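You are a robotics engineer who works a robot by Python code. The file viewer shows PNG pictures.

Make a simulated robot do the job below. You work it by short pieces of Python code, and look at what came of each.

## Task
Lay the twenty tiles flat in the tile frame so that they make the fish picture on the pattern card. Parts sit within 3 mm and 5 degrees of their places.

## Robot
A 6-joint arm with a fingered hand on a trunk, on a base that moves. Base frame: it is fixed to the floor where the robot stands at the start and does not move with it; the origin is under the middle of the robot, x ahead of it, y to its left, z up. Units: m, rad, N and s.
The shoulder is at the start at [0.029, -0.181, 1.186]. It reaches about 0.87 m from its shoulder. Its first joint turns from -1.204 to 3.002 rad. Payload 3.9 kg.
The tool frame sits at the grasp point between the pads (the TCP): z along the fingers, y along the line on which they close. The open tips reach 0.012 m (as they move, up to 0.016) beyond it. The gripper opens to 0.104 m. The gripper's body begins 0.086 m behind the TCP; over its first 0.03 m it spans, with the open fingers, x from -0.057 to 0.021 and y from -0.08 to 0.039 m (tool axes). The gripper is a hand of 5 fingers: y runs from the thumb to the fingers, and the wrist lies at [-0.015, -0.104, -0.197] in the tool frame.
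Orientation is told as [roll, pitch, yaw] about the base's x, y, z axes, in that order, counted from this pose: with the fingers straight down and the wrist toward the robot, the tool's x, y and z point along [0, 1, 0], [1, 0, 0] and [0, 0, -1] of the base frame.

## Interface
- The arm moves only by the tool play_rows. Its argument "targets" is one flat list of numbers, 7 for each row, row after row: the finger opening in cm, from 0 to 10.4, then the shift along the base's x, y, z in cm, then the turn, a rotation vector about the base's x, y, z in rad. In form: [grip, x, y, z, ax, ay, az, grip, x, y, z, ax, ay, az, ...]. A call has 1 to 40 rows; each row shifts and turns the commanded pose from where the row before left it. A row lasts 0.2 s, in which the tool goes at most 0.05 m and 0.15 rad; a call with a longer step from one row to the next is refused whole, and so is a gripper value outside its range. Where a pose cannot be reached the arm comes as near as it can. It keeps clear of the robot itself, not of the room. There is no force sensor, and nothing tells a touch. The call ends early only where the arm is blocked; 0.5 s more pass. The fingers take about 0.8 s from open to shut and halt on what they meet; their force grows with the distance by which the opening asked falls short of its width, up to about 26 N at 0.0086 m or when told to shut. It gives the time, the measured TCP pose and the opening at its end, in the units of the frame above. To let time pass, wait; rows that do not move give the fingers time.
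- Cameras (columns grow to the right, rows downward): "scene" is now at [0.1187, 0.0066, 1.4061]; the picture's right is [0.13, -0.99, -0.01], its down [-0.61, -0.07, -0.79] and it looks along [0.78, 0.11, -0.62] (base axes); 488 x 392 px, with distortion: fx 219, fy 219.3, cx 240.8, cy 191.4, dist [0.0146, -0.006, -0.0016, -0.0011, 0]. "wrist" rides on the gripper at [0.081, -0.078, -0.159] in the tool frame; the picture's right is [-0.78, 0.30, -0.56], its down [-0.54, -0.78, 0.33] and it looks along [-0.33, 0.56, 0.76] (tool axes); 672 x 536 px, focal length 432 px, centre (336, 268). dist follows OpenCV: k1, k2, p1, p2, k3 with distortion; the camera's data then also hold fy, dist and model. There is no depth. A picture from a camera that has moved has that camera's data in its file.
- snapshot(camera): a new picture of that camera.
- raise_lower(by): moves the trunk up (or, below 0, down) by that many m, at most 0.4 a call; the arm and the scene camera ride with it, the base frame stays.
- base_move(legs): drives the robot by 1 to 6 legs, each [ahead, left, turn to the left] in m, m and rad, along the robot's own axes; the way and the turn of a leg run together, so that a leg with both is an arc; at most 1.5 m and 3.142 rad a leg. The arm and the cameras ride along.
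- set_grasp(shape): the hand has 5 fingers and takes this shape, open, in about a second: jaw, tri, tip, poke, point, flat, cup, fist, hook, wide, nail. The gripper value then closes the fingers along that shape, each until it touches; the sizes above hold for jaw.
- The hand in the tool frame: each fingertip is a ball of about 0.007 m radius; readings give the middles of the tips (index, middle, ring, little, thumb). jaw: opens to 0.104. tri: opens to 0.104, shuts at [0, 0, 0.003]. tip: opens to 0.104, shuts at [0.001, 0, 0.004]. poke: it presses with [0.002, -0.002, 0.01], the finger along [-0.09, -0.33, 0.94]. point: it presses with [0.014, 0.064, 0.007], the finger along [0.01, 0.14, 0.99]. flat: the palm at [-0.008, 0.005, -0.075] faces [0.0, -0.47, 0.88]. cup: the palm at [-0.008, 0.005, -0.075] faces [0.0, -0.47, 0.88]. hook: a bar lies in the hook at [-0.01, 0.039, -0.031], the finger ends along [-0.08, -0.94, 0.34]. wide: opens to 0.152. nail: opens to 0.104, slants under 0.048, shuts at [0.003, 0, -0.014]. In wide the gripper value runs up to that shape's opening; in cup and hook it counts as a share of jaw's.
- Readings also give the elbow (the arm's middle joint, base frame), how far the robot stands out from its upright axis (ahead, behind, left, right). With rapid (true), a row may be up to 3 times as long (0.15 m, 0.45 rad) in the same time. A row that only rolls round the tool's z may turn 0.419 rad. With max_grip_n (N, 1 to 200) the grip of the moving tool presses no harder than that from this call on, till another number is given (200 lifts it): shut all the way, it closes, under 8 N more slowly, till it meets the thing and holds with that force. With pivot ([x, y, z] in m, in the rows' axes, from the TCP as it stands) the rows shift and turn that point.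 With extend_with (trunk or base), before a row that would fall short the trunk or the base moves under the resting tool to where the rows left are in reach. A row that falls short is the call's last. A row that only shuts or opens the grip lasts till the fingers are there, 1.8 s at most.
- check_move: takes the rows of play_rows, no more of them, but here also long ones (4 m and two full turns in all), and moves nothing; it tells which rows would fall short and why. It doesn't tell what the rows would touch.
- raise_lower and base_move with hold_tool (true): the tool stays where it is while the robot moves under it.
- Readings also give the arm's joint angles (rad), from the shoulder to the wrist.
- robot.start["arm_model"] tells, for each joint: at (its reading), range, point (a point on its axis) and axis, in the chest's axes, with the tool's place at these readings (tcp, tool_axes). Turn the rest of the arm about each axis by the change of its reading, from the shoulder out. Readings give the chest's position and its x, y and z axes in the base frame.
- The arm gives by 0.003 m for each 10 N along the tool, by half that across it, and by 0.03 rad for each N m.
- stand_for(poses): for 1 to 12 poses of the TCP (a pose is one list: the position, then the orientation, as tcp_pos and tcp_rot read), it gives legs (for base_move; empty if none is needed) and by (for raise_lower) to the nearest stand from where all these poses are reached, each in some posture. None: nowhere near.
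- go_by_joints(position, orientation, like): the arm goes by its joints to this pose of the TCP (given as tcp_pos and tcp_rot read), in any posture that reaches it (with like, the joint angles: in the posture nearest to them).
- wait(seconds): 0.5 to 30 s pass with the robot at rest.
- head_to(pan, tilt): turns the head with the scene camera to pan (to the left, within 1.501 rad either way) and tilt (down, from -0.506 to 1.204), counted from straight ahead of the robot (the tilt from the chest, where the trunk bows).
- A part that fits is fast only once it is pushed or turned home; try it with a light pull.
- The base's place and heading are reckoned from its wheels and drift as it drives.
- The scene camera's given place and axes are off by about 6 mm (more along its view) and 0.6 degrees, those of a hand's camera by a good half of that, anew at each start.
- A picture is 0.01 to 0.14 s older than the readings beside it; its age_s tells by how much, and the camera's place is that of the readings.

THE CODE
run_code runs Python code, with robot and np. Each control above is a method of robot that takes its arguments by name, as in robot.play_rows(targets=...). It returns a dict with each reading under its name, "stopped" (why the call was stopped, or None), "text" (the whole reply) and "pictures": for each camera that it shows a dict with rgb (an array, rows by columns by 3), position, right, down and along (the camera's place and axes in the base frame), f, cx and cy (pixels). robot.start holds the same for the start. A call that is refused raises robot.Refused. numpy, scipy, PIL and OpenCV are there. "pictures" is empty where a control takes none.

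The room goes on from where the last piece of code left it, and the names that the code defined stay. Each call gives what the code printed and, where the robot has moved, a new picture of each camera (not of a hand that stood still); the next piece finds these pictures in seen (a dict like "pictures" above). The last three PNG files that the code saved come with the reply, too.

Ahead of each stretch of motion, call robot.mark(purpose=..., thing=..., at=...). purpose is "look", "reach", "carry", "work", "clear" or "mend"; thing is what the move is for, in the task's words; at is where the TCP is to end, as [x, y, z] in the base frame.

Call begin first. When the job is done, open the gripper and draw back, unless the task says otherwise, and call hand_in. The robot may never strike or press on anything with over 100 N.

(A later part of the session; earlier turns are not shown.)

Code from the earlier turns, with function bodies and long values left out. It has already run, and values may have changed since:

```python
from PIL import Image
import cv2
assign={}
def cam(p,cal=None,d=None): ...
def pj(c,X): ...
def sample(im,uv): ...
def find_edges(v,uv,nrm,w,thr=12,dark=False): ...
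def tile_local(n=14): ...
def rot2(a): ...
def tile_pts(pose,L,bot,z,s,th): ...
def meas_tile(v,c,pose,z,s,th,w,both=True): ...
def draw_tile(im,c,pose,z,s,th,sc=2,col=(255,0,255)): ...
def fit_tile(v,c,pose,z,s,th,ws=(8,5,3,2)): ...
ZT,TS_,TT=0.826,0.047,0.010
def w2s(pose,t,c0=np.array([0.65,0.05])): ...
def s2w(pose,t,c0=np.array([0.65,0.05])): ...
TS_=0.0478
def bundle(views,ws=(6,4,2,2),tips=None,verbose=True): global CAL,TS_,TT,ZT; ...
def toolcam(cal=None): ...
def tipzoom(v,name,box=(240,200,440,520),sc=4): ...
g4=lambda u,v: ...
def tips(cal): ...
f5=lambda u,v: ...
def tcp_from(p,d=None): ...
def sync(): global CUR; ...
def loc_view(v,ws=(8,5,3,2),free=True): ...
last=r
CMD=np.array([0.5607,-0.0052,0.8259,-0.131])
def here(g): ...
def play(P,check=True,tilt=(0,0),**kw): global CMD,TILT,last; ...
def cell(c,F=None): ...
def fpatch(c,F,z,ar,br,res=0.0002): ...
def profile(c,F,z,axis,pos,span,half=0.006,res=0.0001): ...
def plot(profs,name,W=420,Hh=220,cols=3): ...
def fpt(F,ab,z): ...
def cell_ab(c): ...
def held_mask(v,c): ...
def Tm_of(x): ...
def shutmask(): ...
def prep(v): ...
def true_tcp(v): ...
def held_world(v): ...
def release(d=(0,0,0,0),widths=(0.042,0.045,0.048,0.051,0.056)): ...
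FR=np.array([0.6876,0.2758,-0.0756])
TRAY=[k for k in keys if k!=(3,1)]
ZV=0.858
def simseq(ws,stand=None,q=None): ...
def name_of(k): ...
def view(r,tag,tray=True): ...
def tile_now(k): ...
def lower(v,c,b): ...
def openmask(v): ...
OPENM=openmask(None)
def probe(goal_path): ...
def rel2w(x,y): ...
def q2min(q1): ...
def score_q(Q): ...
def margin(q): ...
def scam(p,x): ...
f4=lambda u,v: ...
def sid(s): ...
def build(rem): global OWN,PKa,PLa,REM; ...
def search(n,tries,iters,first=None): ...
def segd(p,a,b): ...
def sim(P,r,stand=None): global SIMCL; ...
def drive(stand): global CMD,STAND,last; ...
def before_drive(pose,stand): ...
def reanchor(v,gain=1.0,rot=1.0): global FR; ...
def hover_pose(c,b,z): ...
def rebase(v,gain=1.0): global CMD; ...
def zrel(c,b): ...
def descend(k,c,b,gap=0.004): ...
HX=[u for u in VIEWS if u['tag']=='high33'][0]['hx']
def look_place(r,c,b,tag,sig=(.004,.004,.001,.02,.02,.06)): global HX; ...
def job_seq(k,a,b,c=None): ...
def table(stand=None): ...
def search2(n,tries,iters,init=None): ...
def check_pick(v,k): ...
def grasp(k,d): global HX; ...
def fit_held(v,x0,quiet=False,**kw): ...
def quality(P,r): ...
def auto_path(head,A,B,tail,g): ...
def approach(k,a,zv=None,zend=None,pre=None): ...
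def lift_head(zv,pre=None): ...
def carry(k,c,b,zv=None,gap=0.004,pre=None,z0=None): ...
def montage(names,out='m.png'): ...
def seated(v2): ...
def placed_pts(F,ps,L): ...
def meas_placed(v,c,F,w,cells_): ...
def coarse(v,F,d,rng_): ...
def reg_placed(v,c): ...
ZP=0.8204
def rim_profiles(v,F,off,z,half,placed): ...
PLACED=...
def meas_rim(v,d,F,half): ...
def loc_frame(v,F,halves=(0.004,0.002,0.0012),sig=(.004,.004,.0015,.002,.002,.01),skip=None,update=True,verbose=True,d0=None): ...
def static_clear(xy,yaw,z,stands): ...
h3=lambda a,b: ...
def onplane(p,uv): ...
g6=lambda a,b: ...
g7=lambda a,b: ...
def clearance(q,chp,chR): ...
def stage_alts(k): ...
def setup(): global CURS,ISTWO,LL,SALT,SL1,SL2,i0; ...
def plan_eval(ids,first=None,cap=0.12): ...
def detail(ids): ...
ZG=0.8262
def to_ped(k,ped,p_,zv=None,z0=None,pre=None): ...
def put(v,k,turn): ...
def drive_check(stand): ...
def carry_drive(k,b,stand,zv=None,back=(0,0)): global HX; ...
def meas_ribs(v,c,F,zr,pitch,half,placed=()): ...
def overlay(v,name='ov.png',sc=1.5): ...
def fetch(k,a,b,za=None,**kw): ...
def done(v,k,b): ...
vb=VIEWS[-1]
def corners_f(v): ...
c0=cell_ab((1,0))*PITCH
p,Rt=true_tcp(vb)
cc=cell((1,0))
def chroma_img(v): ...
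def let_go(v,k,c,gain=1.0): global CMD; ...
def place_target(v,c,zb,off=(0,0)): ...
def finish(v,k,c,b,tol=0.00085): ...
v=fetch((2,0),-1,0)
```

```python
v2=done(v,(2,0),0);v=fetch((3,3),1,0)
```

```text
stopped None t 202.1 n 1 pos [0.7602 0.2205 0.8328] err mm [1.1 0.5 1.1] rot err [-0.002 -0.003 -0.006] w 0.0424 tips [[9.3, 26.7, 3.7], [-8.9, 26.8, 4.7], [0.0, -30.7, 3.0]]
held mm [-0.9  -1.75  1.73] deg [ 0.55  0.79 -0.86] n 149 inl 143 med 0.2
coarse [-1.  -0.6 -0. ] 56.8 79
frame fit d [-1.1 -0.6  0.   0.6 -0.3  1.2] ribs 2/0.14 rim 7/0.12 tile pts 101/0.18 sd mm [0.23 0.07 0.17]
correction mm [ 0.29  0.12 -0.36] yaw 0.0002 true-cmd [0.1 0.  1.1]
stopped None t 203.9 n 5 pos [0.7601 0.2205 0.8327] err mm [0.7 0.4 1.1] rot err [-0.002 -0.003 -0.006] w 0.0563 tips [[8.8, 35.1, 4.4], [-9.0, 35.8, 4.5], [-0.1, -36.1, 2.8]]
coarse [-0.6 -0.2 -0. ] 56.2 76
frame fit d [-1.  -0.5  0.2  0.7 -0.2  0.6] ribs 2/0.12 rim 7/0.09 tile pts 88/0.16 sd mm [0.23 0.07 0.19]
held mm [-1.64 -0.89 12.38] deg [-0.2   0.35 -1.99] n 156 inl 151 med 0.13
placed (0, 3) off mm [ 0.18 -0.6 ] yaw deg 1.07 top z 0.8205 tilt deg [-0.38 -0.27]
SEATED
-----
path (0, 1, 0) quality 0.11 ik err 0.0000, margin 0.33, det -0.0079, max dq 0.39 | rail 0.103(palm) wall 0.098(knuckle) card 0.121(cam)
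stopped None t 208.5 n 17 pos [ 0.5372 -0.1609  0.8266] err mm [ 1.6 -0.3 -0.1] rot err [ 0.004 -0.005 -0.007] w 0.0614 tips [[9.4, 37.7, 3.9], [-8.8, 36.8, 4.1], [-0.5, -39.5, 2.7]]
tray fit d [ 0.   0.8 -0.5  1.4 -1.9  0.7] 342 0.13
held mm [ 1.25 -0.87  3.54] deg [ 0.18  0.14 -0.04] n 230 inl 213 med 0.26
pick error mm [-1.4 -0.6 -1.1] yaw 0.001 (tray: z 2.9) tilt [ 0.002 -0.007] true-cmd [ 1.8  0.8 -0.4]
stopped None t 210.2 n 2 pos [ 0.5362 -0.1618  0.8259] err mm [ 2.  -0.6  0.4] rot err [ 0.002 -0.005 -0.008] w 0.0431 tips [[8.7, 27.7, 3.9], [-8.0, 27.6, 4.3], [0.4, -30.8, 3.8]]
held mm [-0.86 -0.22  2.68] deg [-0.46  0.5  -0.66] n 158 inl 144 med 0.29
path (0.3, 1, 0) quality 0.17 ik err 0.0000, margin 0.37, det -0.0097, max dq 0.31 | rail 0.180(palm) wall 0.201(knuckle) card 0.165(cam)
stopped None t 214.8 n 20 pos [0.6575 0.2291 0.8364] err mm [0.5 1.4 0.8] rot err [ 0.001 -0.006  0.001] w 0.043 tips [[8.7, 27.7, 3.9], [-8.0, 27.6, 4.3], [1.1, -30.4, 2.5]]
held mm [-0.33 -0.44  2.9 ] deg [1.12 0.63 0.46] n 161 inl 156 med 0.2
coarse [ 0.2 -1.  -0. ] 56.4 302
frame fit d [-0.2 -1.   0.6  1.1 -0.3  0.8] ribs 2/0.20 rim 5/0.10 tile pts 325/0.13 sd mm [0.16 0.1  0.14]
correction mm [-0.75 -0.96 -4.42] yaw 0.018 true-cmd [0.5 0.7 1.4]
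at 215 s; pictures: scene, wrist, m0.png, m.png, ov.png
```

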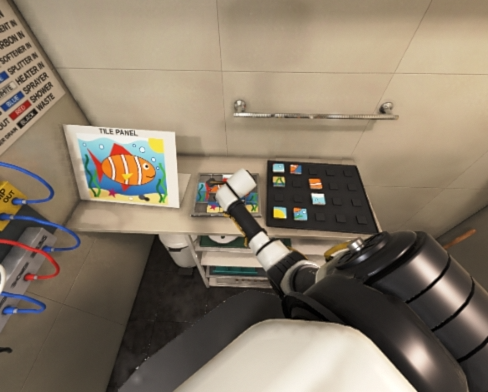

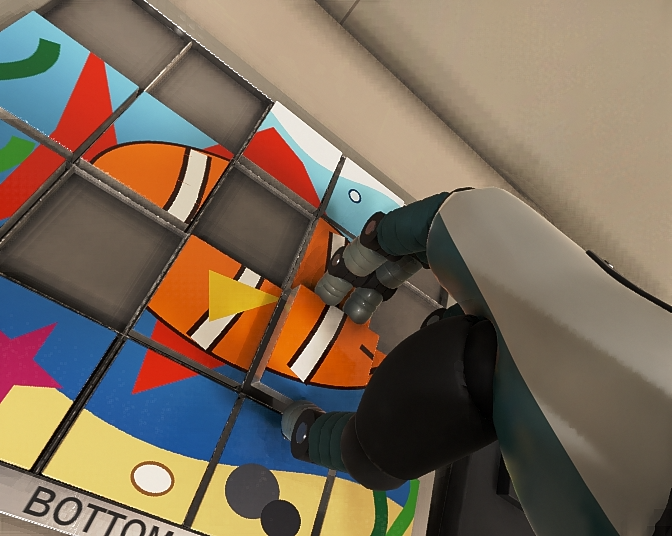

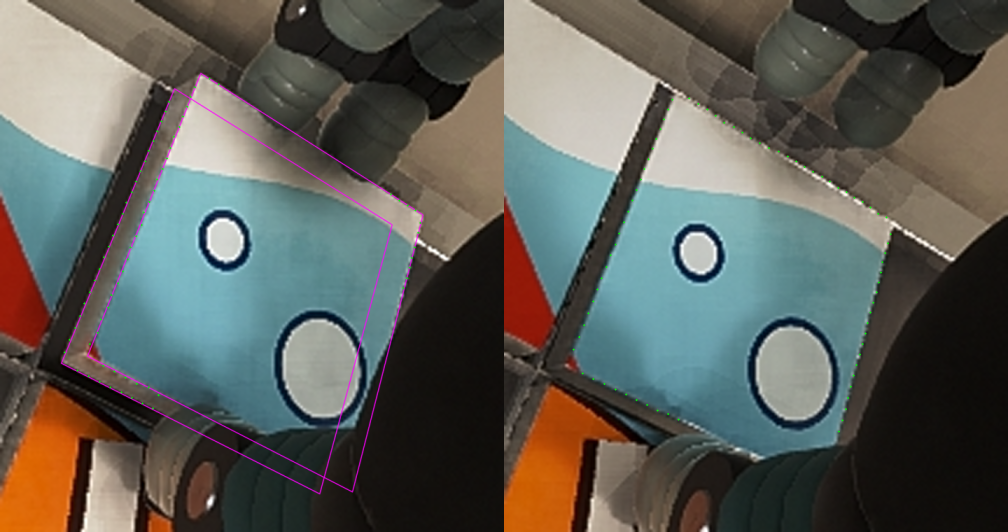

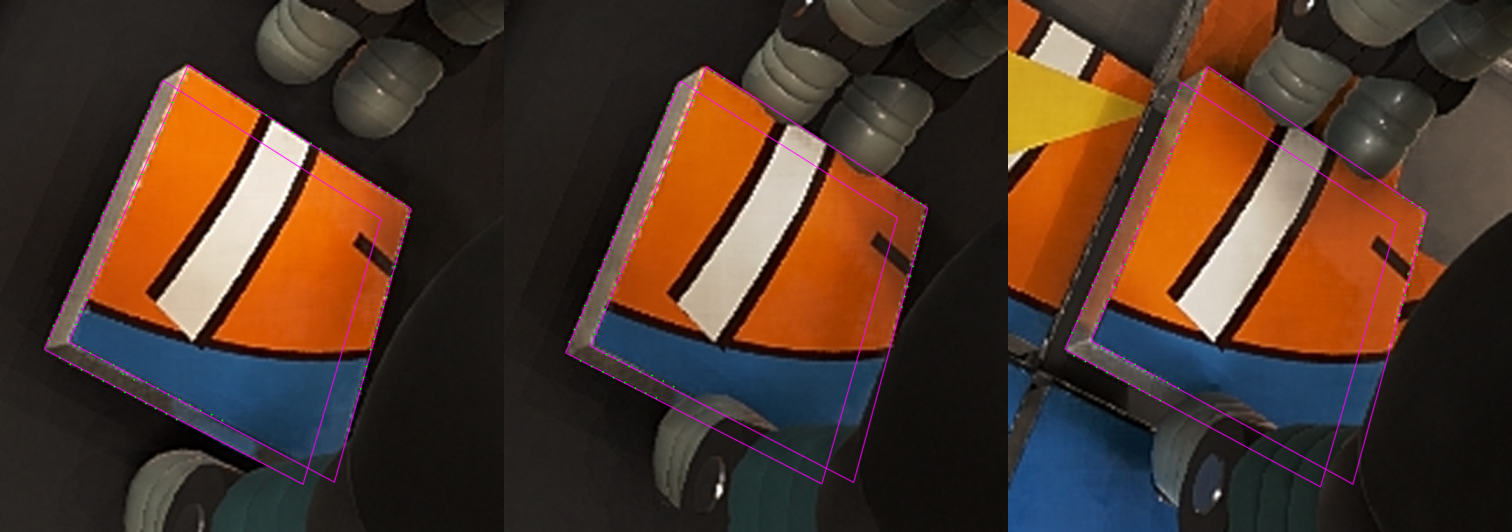

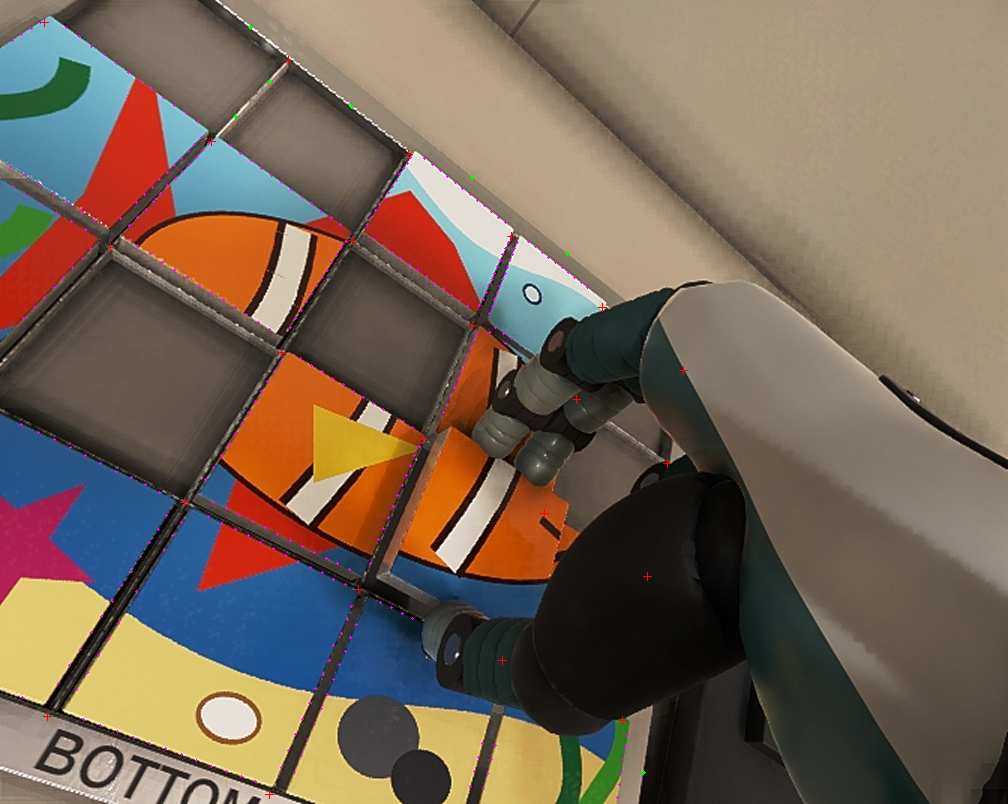

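```python
v2=done(v,(3,3),0)
print(TRAY);table()
for SA in [(0.12,0.32,0.6),(0.13,0.33,0.55),(0.14,0.33,0.5),(0.13,0.30,0.6)]:
    print('stand',SA);table(SA)
    cc=cell((0,4));print('place sun',simseq([[cc[0],cc[1],0.83,cc[2]-np.pi/2],[cc[0],cc[1],0.852,cc[2]-np.pi/2]],SA))
t=tile_now((3,0));print('pick sun here',simseq([[t[0],t[1],ZG,t[2]+np.pi/2],[t[0],t[1],ZV,t[2]+np.pi/2]]))
```

```text
stopped None t 216.5 n 3 pos [0.6575 0.2268 0.8323] err mm [1.3 0.1 1.2] rot err [ 0.004 -0.002 -0.004] w 0.0432 tips [[8.7, 27.7, 3.9], [-9.3, 27.6, 3.5], [-0.6, -30.8, 2.8]]
held mm [-0.86 -0.97  2.71] deg [ 0.86 -0.07  0.3 ] n 153 inl 149 med 0.14
coarse [-0.6 -0.2 -0. ] 56.5 296
frame fit d [-0.7 -0.2 -0.1 -0.3 -1.2  0.5] ribs 2/0.17 rim 5/0.10 tile pts 327/0.13 sd mm [0.16 0.09 0.14]
correction mm [ 0.3   1.35 -0.05] yaw 0.0026 true-cmd [ 0.8 -0.1  1.2]
stopped None t 216.8 n 1 pos [0.6575 0.2269 0.8323] err mm [ 1.  -1.2  1.2] rot err [ 0.004 -0.001 -0.007] w 0.0436 tips [[8.7, 27.7, 3.9], [-9.3, 27.6, 3.5], [-0.6, -30.8, 2.8]]
held mm [-0.75 -0.93  2.67] deg [ 0.85 -0.12  0.57] n 155 inl 152 med 0.16
coarse [-0.6 -0.6 -0. ] 56.3 296
frame fit d [-0.9 -0.5 -0.  -0.  -1.   0.3] ribs 2/0.17 rim 5/0.08 tile pts 327/0.12 sd mm [0.15 0.09 0.13]
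correction mm [ 0.46  1.48 -0.05] yaw 0.0077 true-cmd [ 0.3 -1.7  1.3]
stopped None t 217.2 n 1 pos [0.6566 0.227  0.8323] err mm [-0.4 -2.6  1.3] rot err [ 0.004  0.001 -0.007] w 0.0436 tips [[8.7, 27.7, 3.9], [-9.3, 27.6, 3.5], [-0.6, -30.8, 2.8]]
held mm [-1.03 -0.91  2.73] deg [ 0.88 -0.08 -0.04] n 152 inl 147 med 0.15
coarse [ 0.6  0.2 -0. ] 56.2 297
frame fit d [ 0.4  0.5 -0.1  0.2 -1.3 -2.2] ribs 2/0.23 rim 6/0.10 tile pts 325/0.13 sd mm [0.15 0.09 0.14]
correction mm [0.31 0.77 0.06] yaw -0.0087 true-cmd [-0.  -2.2  1.3]
stopped None t 219.1 n 5 pos [0.6581 0.23   0.8329] err mm [ 0.8 -0.3  1.9] rot err [ 0.005 -0.005 -0.005] w 0.0619 tips [[8.6, 37.2, 3.5], [-8.5, 35.1, 4.0], [0.5, -37.6, 4.0]]
coarse [-0.6 -0.2 -0. ] 56.0 294
frame fit d [-0.3 -0.6 -0.3  1.  -0.7  0.9] ribs 2/0.44 rim 5/0.07 tile pts 316/0.13 sd mm [0.17 0.1  0.17]
held mm [-3.76 -0.74 12.4 ] deg [ 0.35 -0.22  0.33] n 153 inl 150 med 0.09
placed (2, 3) off mm [ 0.28 -0.67] yaw deg -0.1 top z 0.8201 tilt deg [ 0.03 -0.12]
SEATED
-----
[(0, 0), (0, 1), (1, 0), (1, 2), (3, 0), (0, 2), (1, 4)]
(0, 2) ((1, 4), 1) [((-1, 0), 'm0.06 det-0.029 el1.18 dq0.16')]
stand (0.12, 0.32, 0.6)
(0, 0) ((0, 1), 2) [((0, 0), 'm0.43 det-0.019 el1.19 dq0.13'), ((0, 1), 'm0.32 det-0.019 el0.79 dq0.18')]
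(0, 1) ((2, 1), 3) [((0, -1), 'm0.09 det-0.014 el0.85 dq0.30')]
(1, 0) ((3, 0), 2) [((-1, 1), 'm0.25 det-0.022 el1.05 dq0.16')]
(1, 2) ((1, 2), 1) [((-1, 0), 'm0.42 det-0.022 el1.08 dq0.16'), ((0, 1), 'm0.33 det-0.003 el1.26 dq0.47')]
(0, 2) ((1, 4), 1) [((-1, 0), 'm0.12 det-0.013 el1.62 dq0.18')]
(1, 4) ((0, 0), 0) [((1, 1), 'm0.24 det-0.011 el0.62 dq0.23')]
place sun m0.30 det-0.032 el0.78 dq0.12
stand (0.13, 0.33, 0.55)
(0, 0) ((0, 1), 2) [((0, 0), 'm0.37 det-0.020 el1.20 dq0.13'), ((0, 1), 'm0.34 det-0.020 el0.82 dq0.18')]
(0, 1) ((2, 1), 3) [((0, -1), 'm0.10 det-0.015 el0.87 dq0.31')]
(1, 0) ((3, 0), 2) [((-1, 1), 'm0.25 det-0.023 el1.05 dq0.16')]
(1, 2) ((1, 2), 1) [((-1, 0), 'm0.36 det-0.023 el1.07 dq0.16'), ((0, 1), 'm0.44 det-0.004 el1.27 dq0.34')]
(0, 2) ((1, 4), 1) [((-1, 0), 'm0.10 det-0.014 el1.62 dq0.17')]
(1, 4) ((0, 0), 0) [((1, 1), 'm0.26 det-0.012 el0.67 dq0.21')]
place sun m0.30 det-0.034 el0.80 dq0.12
stand (0.14, 0.33, 0.5)
(0, 0) ((0, 1), 2) [((0, 0), 'm0.28 det-0.022 el1.20 dq0.13'), ((0, 1), 'm0.34 det-0.022 el0.83 dq0.17')]
(0, 1) ((2, 1), 3) [((0, -1), 'm0.06 det-0.017 el0.86 dq0.29')]
(1, 0) ((3, 0), 2) [((-1, 1), 'm0.26 det-0.024 el1.05 dq0.16')]
(1, 2) ((1, 2), 1) [((-1, 0), 'm0.28 det-0.025 el1.08 dq0.15'), ((0, 1), 'm0.56 det-0.006 el1.28 dq0.25')]
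(0, 2) ((1, 4), 1) [((-1, 0), 'm0.07 det-0.016 el1.63 dq0.16')]
(1, 4) ((0, 0), 0) [((1, 1), 'm0.27 det-0.013 el0.69 dq0.18')]
place sun m0.31 det-0.035 el0.80 dq0.11
stand (0.13, 0.3, 0.6)
(0, 0) ((0, 1), 2) [((0, 0), 'm0.36 det-0.020 el1.19 dq0.12'), ((0, 1), 'm0.36 det-0.020 el0.88 dq0.18')]
(0, 1) ((2, 1), 3) [((0, -1), 'm0.09 det-0.015 el0.82 dq0.26')]
(1, 0) ((3, 0), 2) [((-1, 1), 'm0.20 det-0.023 el1.11 dq0.16')]
(1, 2) ((1, 2), 1) [((-1, 0), 'm0.34 det-0.023 el1.19 dq0.15'), ((0, 1), 'm0.24 det-0.002 el1.32 dq0.60')]
(0, 2) ((1, 4), 1) [((-1, 0), 'm0.05 det-0.014 el1.64 dq0.18')]
(1, 4) ((0, 0), 0) [((1, 1), 'm0.28 det-0.010 el0.72 dq0.25')]
place sun m0.27 det-0.034 el0.82 dq0.11
pick sun here m0.71 det-0.017 el1.57 dq0.10
at 219 s; pictures: scene, wrist, m0.png
```

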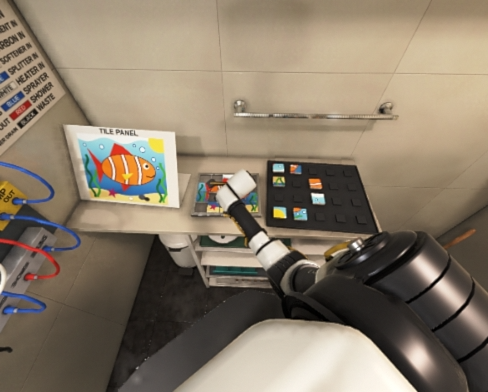

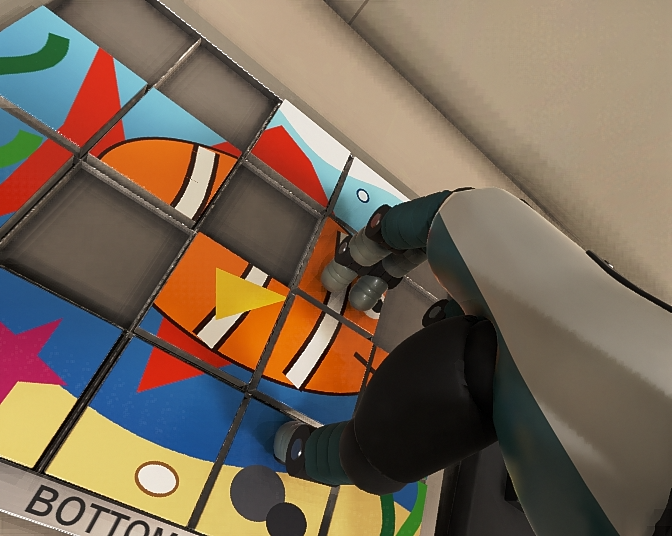

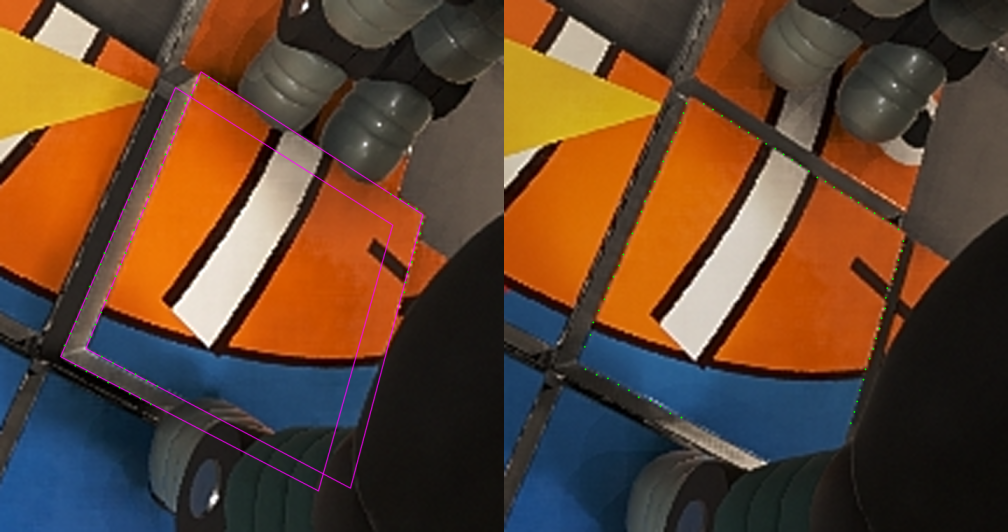

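```python
import inspect
SA=(0.12,0.32,0.6)
k=(3,0)
v=approach(k,1);d=check_pick(v,k)
montage(['pick.png'])
```

```text
path (0, 1, 0) quality 0.31 ik err 0.0000, margin 0.43, det -0.0168, max dq 0.19 | rail 0.181(palm) wall 0.201(knuckle) card 0.166(cam)
stopped None t 223.7 n 17 pos [0.5717 0.074  0.8255] err mm [ 1.5  0.5 -1.2] rot err [ 0.005 -0.003 -0.003] w 0.0609 tips [[9.0, 38.7, 4.3], [-9.0, 38.7, 4.1], [0.0, -39.1, 3.4]]
tray fit d [ 0.4  0.6  0.2  1.7  4.1 -2.1] 77 0.09
held mm [ 1.2  -1.4   1.94] deg [ 0.25 -0.32 -0.31] n 219 inl 218 med 0.09
pick error mm [-1.4 -1.2  0.5] yaw 0.005 (tray: z 2.0) tilt [ 0.009 -0.004] true-cmd [ 1.4  1.2 -1.3]
at 224 s; pictures: scene, wrist, m.png
```

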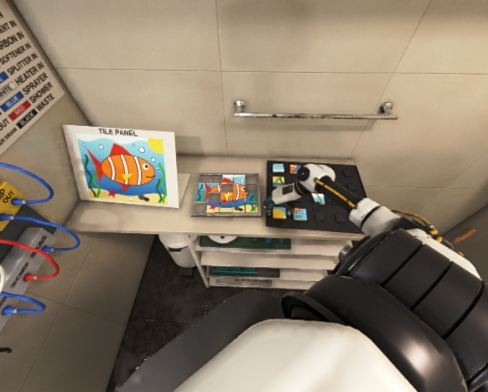

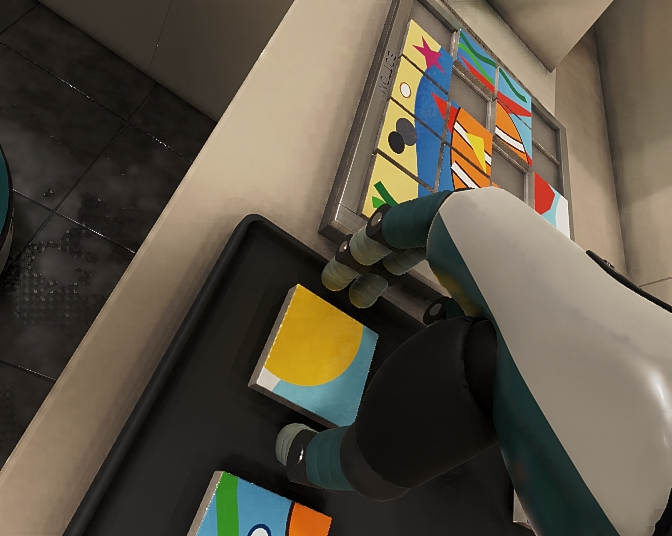

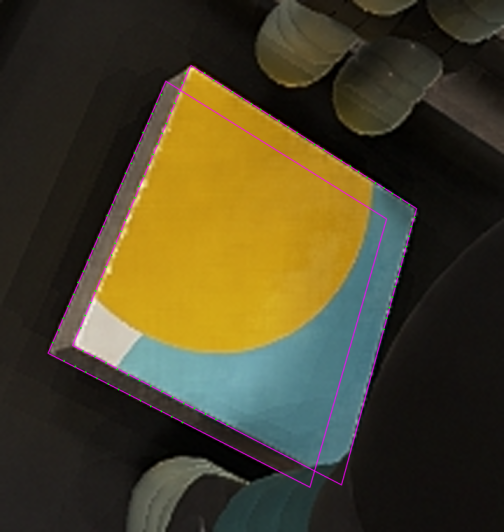

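```python
v=grasp(k,d);montage(['shut.png'])
for back in [(0,0),(-0.02,0),(-0.04,0)]:
    hp=hover_pose(assign[k][0],-1,0.85);hp2=hp.copy();hp2[:2]+=back;pre=before_drive(hp2,SA);print(back,hp,pre)
    head,A=lift_head(0.85)
    try: P=auto_path(head,A,pre,[],0)
    except Exception as e: print(e)
```

```text
stopped None t 225.0 n 2 pos [0.5696 0.0726 0.8274] err mm [0.8 0.3 0.2] rot err [ 0.004 -0.006 -0.002] w 0.0443 tips [[8.7, 29.4, 3.0], [-7.8, 29.5, 4.1], [-0.1, -29.9, 2.9]]
held mm [0.2  0.01 2.45] deg [ 0.39 -0.49 -0.12] n 167 inl 166 med 0.09
(0, 0) [ 0.7541  0.1684  0.85   -1.6492] [ 0.6639  0.0774  0.85   -1.6964]
path (0, 1, 0) quality 0.25 ik err 0.0000, margin 0.30, det -0.0128, max dq 0.21 | rail 0.064(cam) wall 0.125(cam) card 0.196(wrist2)
(-0.02, 0) [ 0.7541  0.1684  0.85   -1.6492] [ 0.644   0.0784  0.85   -1.6964]
path (0, 1, 0) quality 0.23 ik err 0.0000, margin 0.23, det -0.0124, max dq 0.22 | rail 0.081(cam) wall 0.145(cam) card 0.203(wrist2)
(-0.04, 0) [ 0.7541  0.1684  0.85   -1.6492] [ 0.624   0.0793  0.85   -1.6964]
path (0, 1, 0) quality 0.18 ik err 0.0000, margin 0.18, det -0.0121, max dq 0.22 | rail 0.098(cam) wall 0.165(cam) card 0.211(wrist2)
at 225 s; pictures: scene, wrist, m.png
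```

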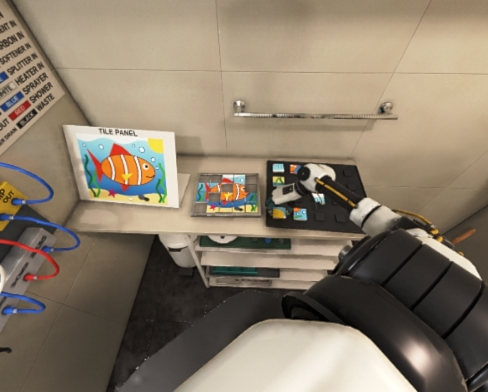

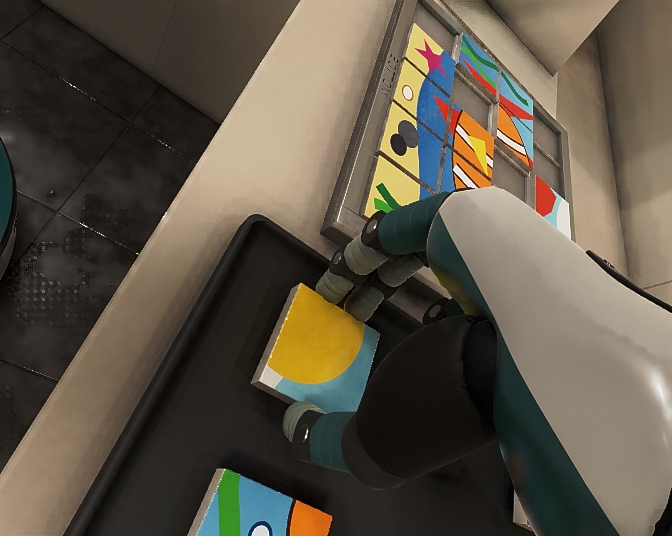

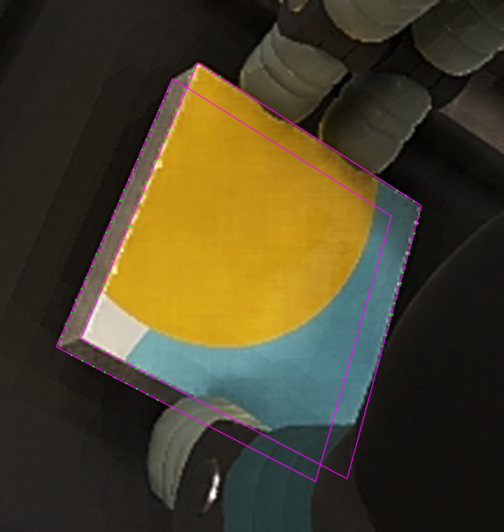

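```python
v=carry_drive(k,-1,SA,zv=0.85,back=(-0.012,0));montage(['held.png'])
p,Rt=true_tcp(v);print(p,CMD)
```

```text
path (0, 1, 0) quality 0.24 ik err 0.0000, margin 0.26, det -0.0126, max dq 0.21 | rail 0.074(cam) wall 0.137(cam) card 0.200(wrist2)
stopped None t 231.0 n 27 pos [0.6539 0.0782 0.8471] err mm [ 1.9  0.2 -2.9] rot err [-0.005 -0.005 -0.005] w 0.0428 tips [[8.7, 29.4, 3.0], [-7.6, 29.2, 3.4], [0.8, -30.2, 3.2]]
leg [0.102 0.006 0.047] {'rail': (np.float64(0.026), 'cam'), 'wall': (np.float64(0.064), 'cam'), 'card': (np.float64(0.092), 'wrist2')}
base [0.1211 0.3166 0.603 ] stopped None t 232.8 read-cmd [-1.7  2.2 -1.5] [-0.005 -0.005 -0.008] w 0.0428 [0.538, 0.317, 0.284, 0.531]
held mm [ 0.3  -0.02  2.95] deg [0.37 0.22 0.61] n 164 inl 154 med 0.15
coarse [ 0.1 -0.3 -0. ] 54.4 64
frame fit d [ 0.2 -0.2 -0.1  0.  -0.  -0.4] ribs 0 rim 2/2.26 tile pts 98/0.21 sd mm [0.31 0.25 0.37]
[0.7438 0.169  0.8484] [ 0.7454  0.167   0.85   -1.6454]
at 233 s; pictures: scene, wrist, ov.png, m.png
```

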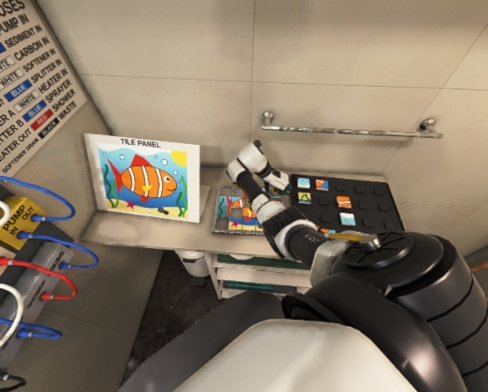

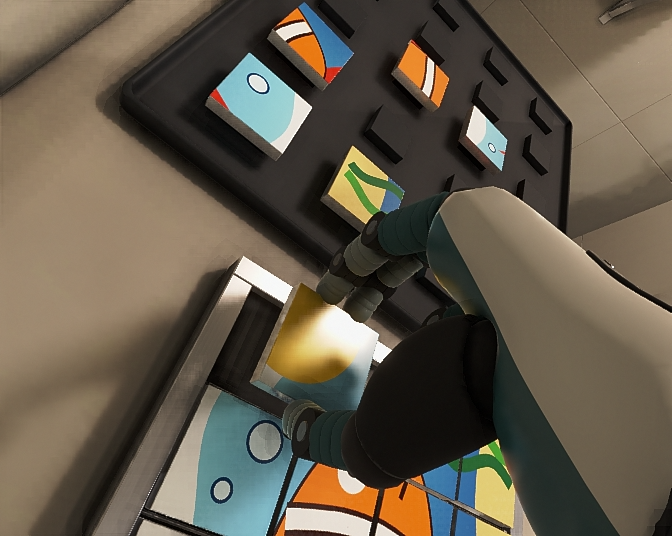

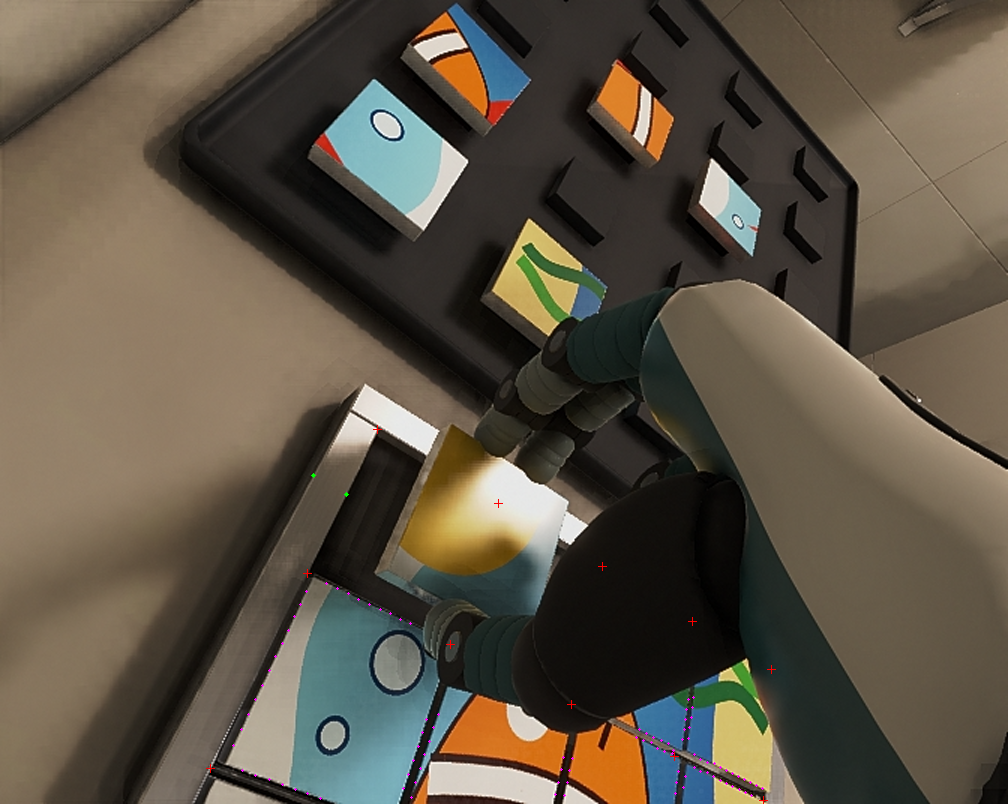

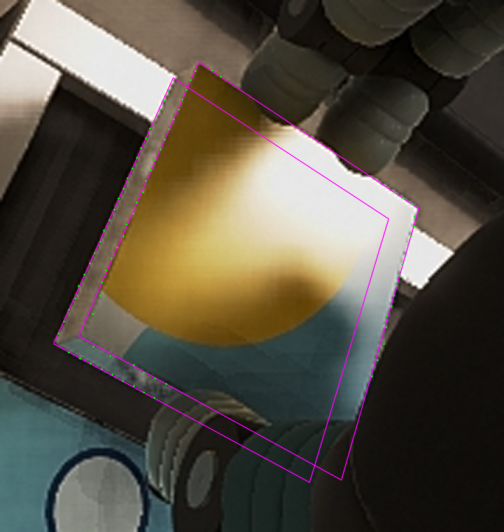

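```python
d_f=v['d'].copy();print('frame',true_tcp(v)[0])
v2=dict(v);v2['tray']=list(TRAY);v2['d']=np.zeros(6)
try:
    d,dt,n,e=loc_view(v2,ws=(6,4,2,2));v2['d']=d;print('tray',(d*1000).round(1),n,e,true_tcp(v2)[0])
except Exception as ex: print(ex)
loc_frame(v,FR,d0=v['d'],update=False);print(true_tcp(v)[0]);overlay(v,sc=2)
im=np.array(Image.open('ov.png'));Image.fromarray(im[480:1072,150:1100]).save('ov.png')
```

```text
frame [0.7438 0.169  0.8484]
tray [-0.   1.5 -1.9 -4.5  0.4  3.1] 325 0.12398865694362766 [0.7438 0.1697 0.8469]
frame fit d [ 0.2 -0.3 -0.1  0.  -0.1 -0.4] ribs 0 rim 2/2.27 tile pts 99/0.20 sd mm [0.31 0.25 0.37]
[0.7438 0.169  0.8484]
at 233 s; pictures: ov.png
```

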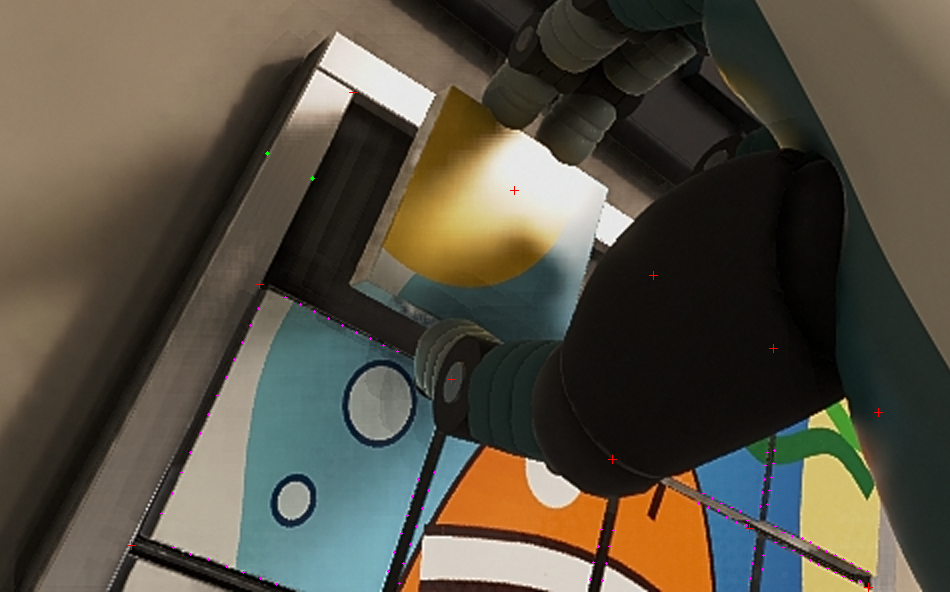

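```python
rebase(v,0.7);c=assign[k][0];b=-1
v=descend(k,c,b);montage(['held.png']);overlay(v)
v2=dict(v);v2['tray']=list(TRAY);v2['d']=np.zeros(6)
d,dt,n,e=loc_view(v2,ws=(6,4,2,2));v2['d']=d;print('tray',(d*1000).round(1),n,e,true_tcp(v2)[0],'frame',true_tcp(v)[0])
```

```text
stopped None t 234.7 n 3 pos [0.7525 0.1677 0.8369] err mm [-1.5 -0.7  1.1] rot err [-0.005 -0.005 -0.002] w 0.0432 tips [[8.7, 29.4, 3.0], [-8.9, 29.7, 3.5], [-0.4, -30.5, 2.6]]
held mm [-0.21  0.13  2.95] deg [ 0.69  0.3  -0.2 ] n 152 inl 140 med 0.2
coarse [ 0.6  0.6 -0. ] 54.9 56
frame fit d [ 0.5  0.1 -0.3  0.  -0.2 -2.4] ribs 0 rim 2/2.29 tile pts 85/0.20 sd mm [0.36 0.26 0.42]
correction mm [ 1.99  0.91 -4.13] yaw -0.0094 true-cmd [-1.1 -0.3  0.8]
tray [ 0.3  1.6 -2.2 -3.3  0.8  1.6] 329 0.14029853233156003 [0.7527 0.1686 0.835 ] frame [0.7529 0.168  0.8366]
at 235 s; pictures: scene, wrist, m.png, ov.png
```

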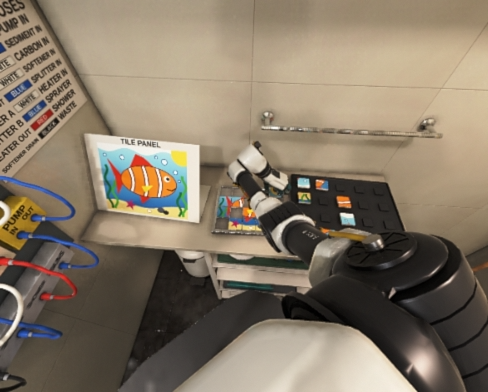

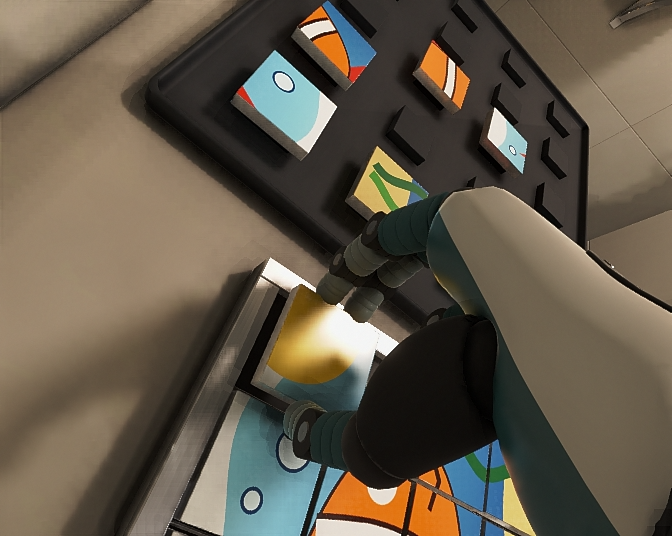

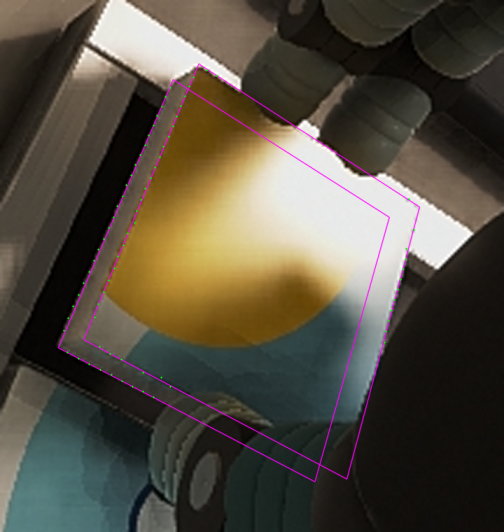

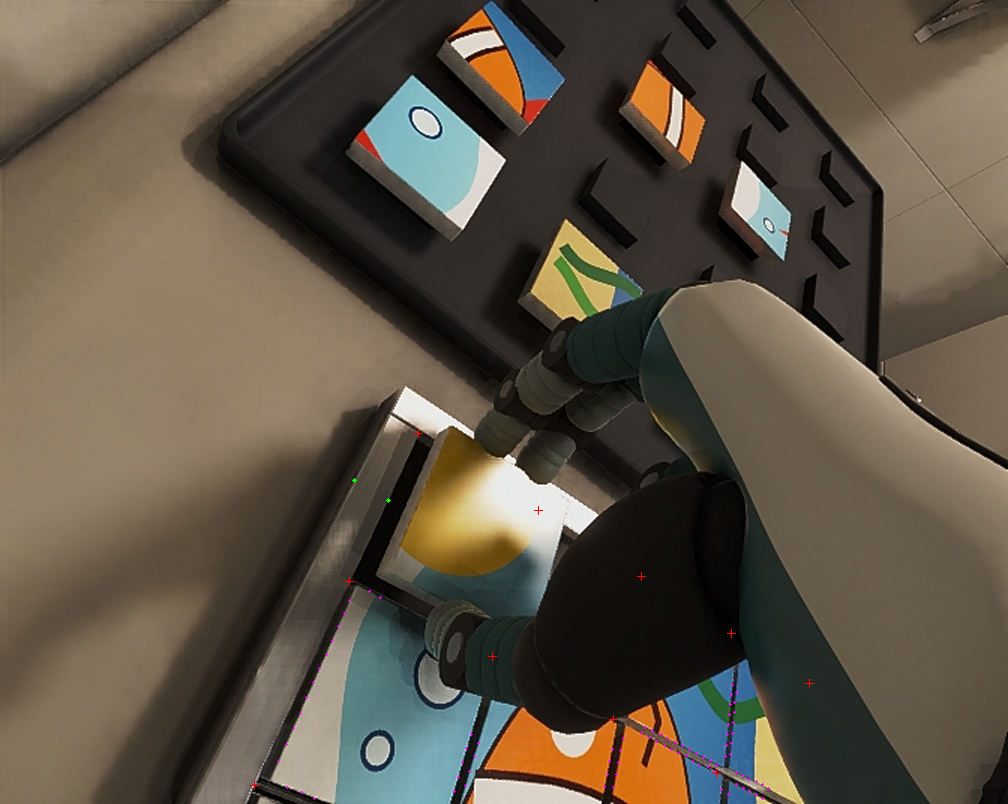

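```python
def rimov(v,d,box=(130,230,420,536),sc=3):
    c=cam(v['p'],d=d);x0,y0,x1,y1=box;im=cv2.resize(v['p']['rgb'][y0:y1,x0:x1],None,fx=sc,fy=sc,interpolation=cv2.INTER_CUBIC)
    def ln(A,B,z,col):
        for s in np.linspace(0,1,60):
            X=fpt(FR,np.array(A)+(np.array(B)-A)*s,z)
            if (X-c['position'])@c['R'][2]>0.03:
                u=(pj(c,X)-[x0,y0]+.5)*sc;cv2.circle(im,(int(u[0]),int(u[1])),1,col,-1)
    for cc,T in PLACED.items():
        R=rot2(T[2]);P=[T[:2]+R@np.array(s)*TS_/2 for s in [(1,1),(1,-1),(-1,-1),(-1,1)]]
        for i in range(4): ln(P[i],P[(i+1)%4],ZP,(255,0,255))
    return im
Image.fromarray(np.hstack([rimov(v,v['d']),rimov(v,v2['d'])])).save('ov.png')
```

```text
at 235 s; pictures: ov.png
```

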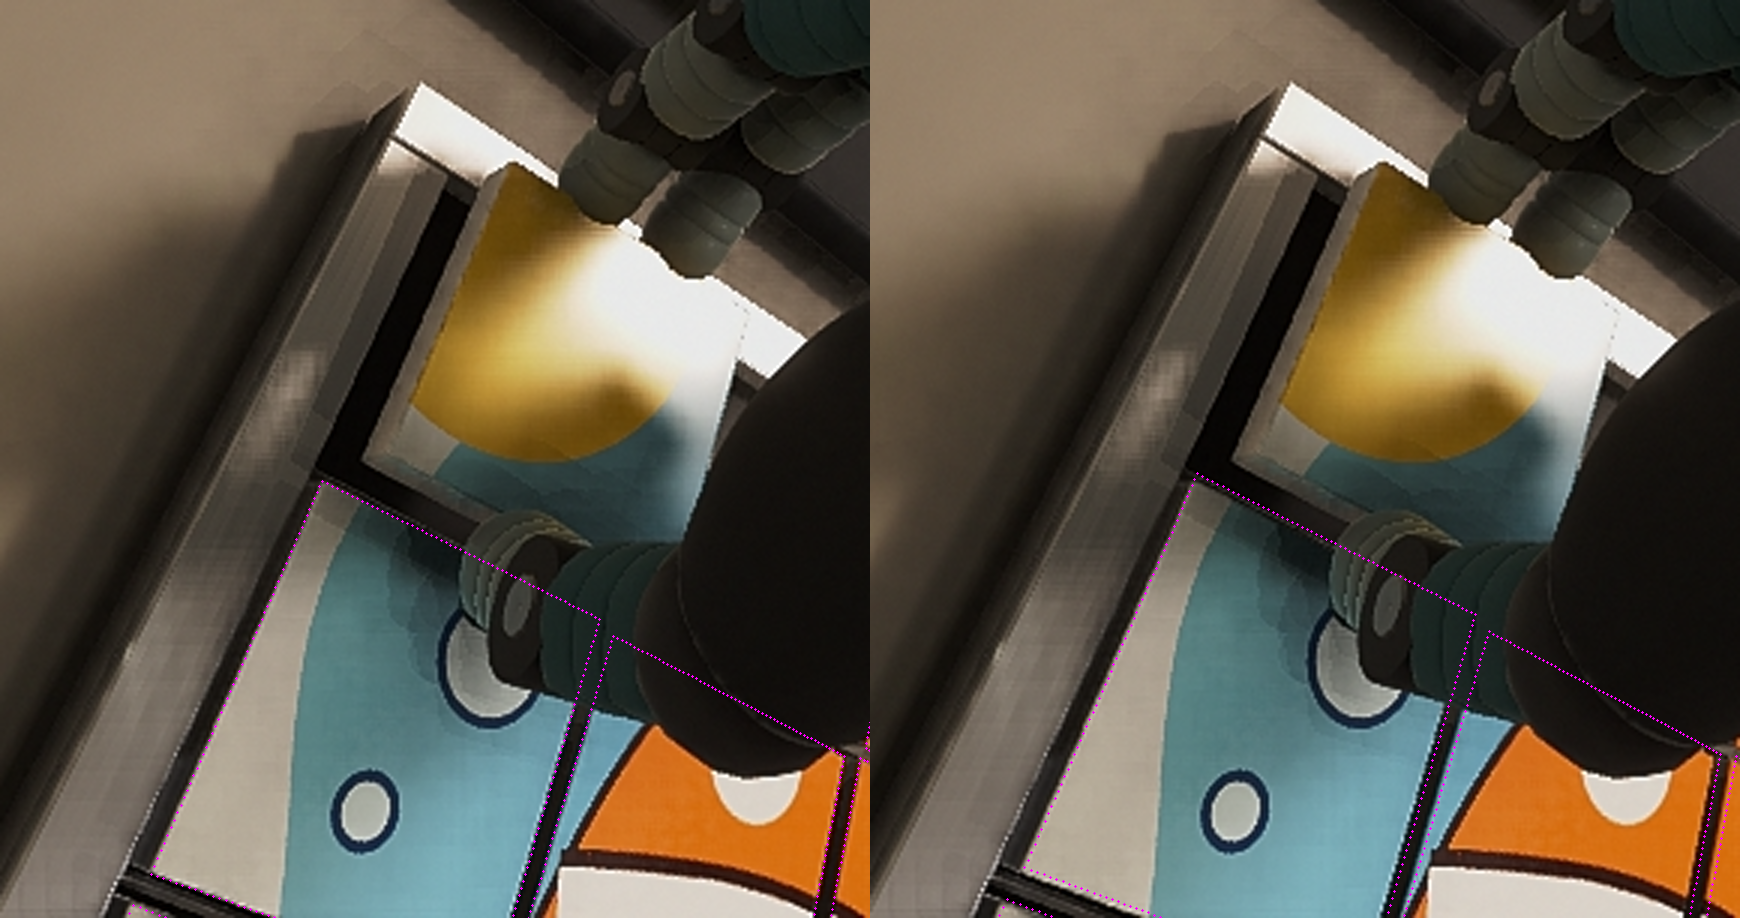

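```python
v2=done(v,k,-1);montage(['before.png','held.png'])
```

```text
stopped None t 235.6 n 3 pos [0.7542 0.1697 0.8339] err mm [-1.8  0.5  2.3] rot err [-0.005 -0.003 -0.   ] w 0.0433 tips [[8.7, 29.4, 3.0], [-8.9, 29.7, 3.5], [-1.2, -30.4, 3.4]]
held mm [-0.67  0.05  2.84] deg [ 0.71 -0.14 -0.63] n 150 inl 141 med 0.21
coarse [ 1.8  0.2 -0. ] 55.2 50
frame fit d [ 1.5 -0.6 -0.6  0.  -0.1 -3.2] ribs 0 rim 0 tile pts 77/0.18 sd mm [0.38 0.27 0.46]
correction mm [-0.11 -0.66 -0.96] yaw -0.0086 true-cmd [-0.5  0.2  1.7]
stopped None t 237.4 n 5 pos [0.7556 0.1672 0.8328] err mm [-0.3 -1.4  1.1] rot err [-0.007 -0.004 -0.002] w 0.0563 tips [[9.7, 35.4, 4.9], [-9.2, 33.9, 4.2], [0.1, -37.0, 3.5]]
coarse [-0.6  1.4 -0. ] 56.1 50
frame fit d [-0.8  0.9 -0.4  0.1 -0.1 -1.3] ribs 0 rim 1/2.73 tile pts 69/0.20 sd mm [0.4  0.3  0.47]
held mm [-0.53  1.2  12.56] deg [ 1.18  0.69 -0.28] n 155 inl 151 med 0.12
placed (0, 4) off mm [ 0.12 -1.12] yaw deg -0.34 top z 0.8198 tilt deg [-0.36 -0.95]
SEATED
-----
Traceback (most recent call last):
  File "code99", line 1, in <module>
    v2=done(v,k,-1);montage(['before.png','held.png'])
                    ~~~~~~~^^^^^^^^^^^^^^^^^^^^^^^^^^^
  File "code61", line 43, in montage
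    ims=[np.array(Image.open(n).convert('RGB')) for n in names];im=np.hstack(ims)
                  ~~~~~~~~~~^^^
FileNotFoundError: [Errno 2] No such file or directory: 'before.png'
at 237 s; pictures: scene, wrist, m0.png
```

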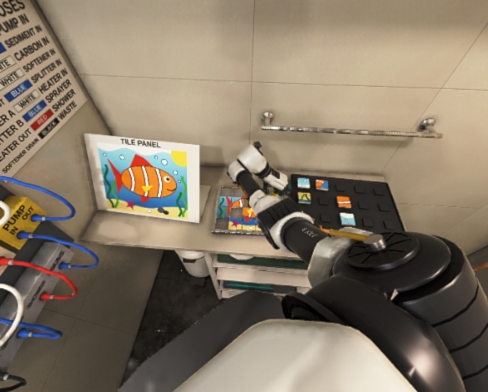

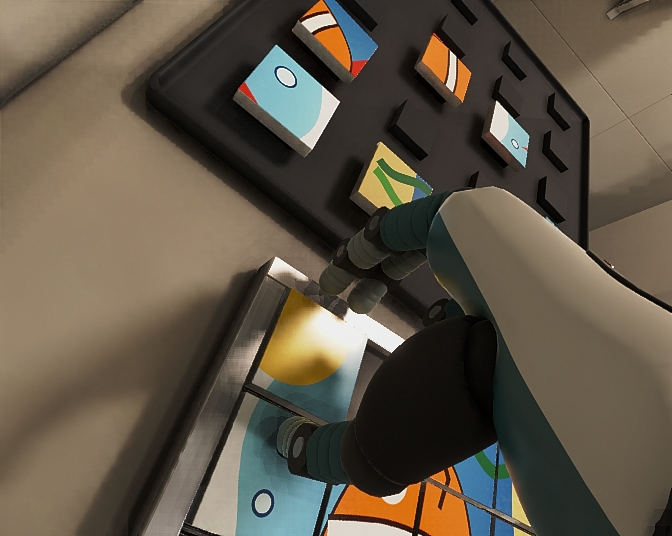

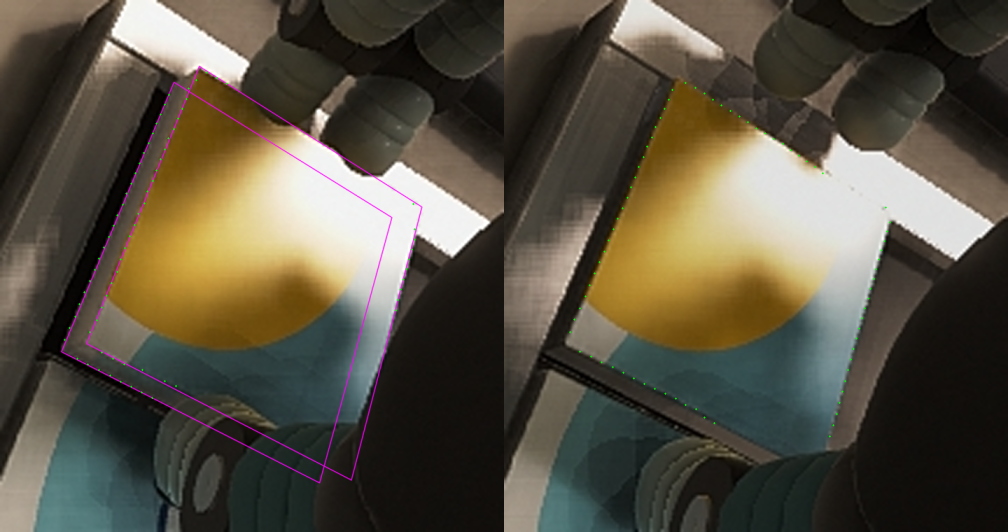

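```python
for kk in TRAY:
    r_=assign[kk][1];opts=[(a,b) for a in (-1,0,1) for b in (-1,0,1) if (b-a)%4==r_]
    print(kk,assign[kk],tile_now(kk).round(3),[(o,simseq(job_seq(kk,*o))) for o in opts])
print(CMD,last['joint angles'])
```

```text
(0, 0) ((0, 1), 2) [ 0.812  0.038 -0.117] [((-1, 1), 'no'), ((1, -1), 'no')]
(0, 1) ((2, 1), 3) [ 0.801 -0.04  -0.178] [((0, -1), 'm0.09 det-0.014 el0.87 dq0.31'), ((1, 0), 'no')]
(1, 0) ((3, 0), 2) [ 0.732  0.05  -0.124] [((-1, 1), 'm0.24 det-0.022 el1.07 dq0.16'), ((1, -1), 'm-0.03 det-0.011 el0.91 dq0.34')]
(1, 2) ((1, 2), 1) [ 0.709 -0.106 -0.128] [((-1, 0), 'm0.42 det-0.022 el1.09 dq0.16'), ((0, 1), 'm0.30 det-0.002 el1.28 dq0.51')]
(0, 2) ((1, 4), 1) [ 0.559 -0.005 -0.16 ] [((-1, 0), 'm0.14 det-0.012 el1.63 dq0.18'), ((0, 1), 'no')]
(1, 4) ((0, 0), 0) [ 0.628 -0.096 -0.13 ] [((-1, -1), 'no'), ((0, 0), 'no'), ((1, 1), 'm0.26 det-0.011 el0.68 dq0.23')]
[ 0.7552  0.1683  0.8321 -1.6545] [0.611, 0.276, 0.0, 0.705, -0.339, -1.66, 2.084]
at 237 s; pictures: none, as the robot has not moved
```

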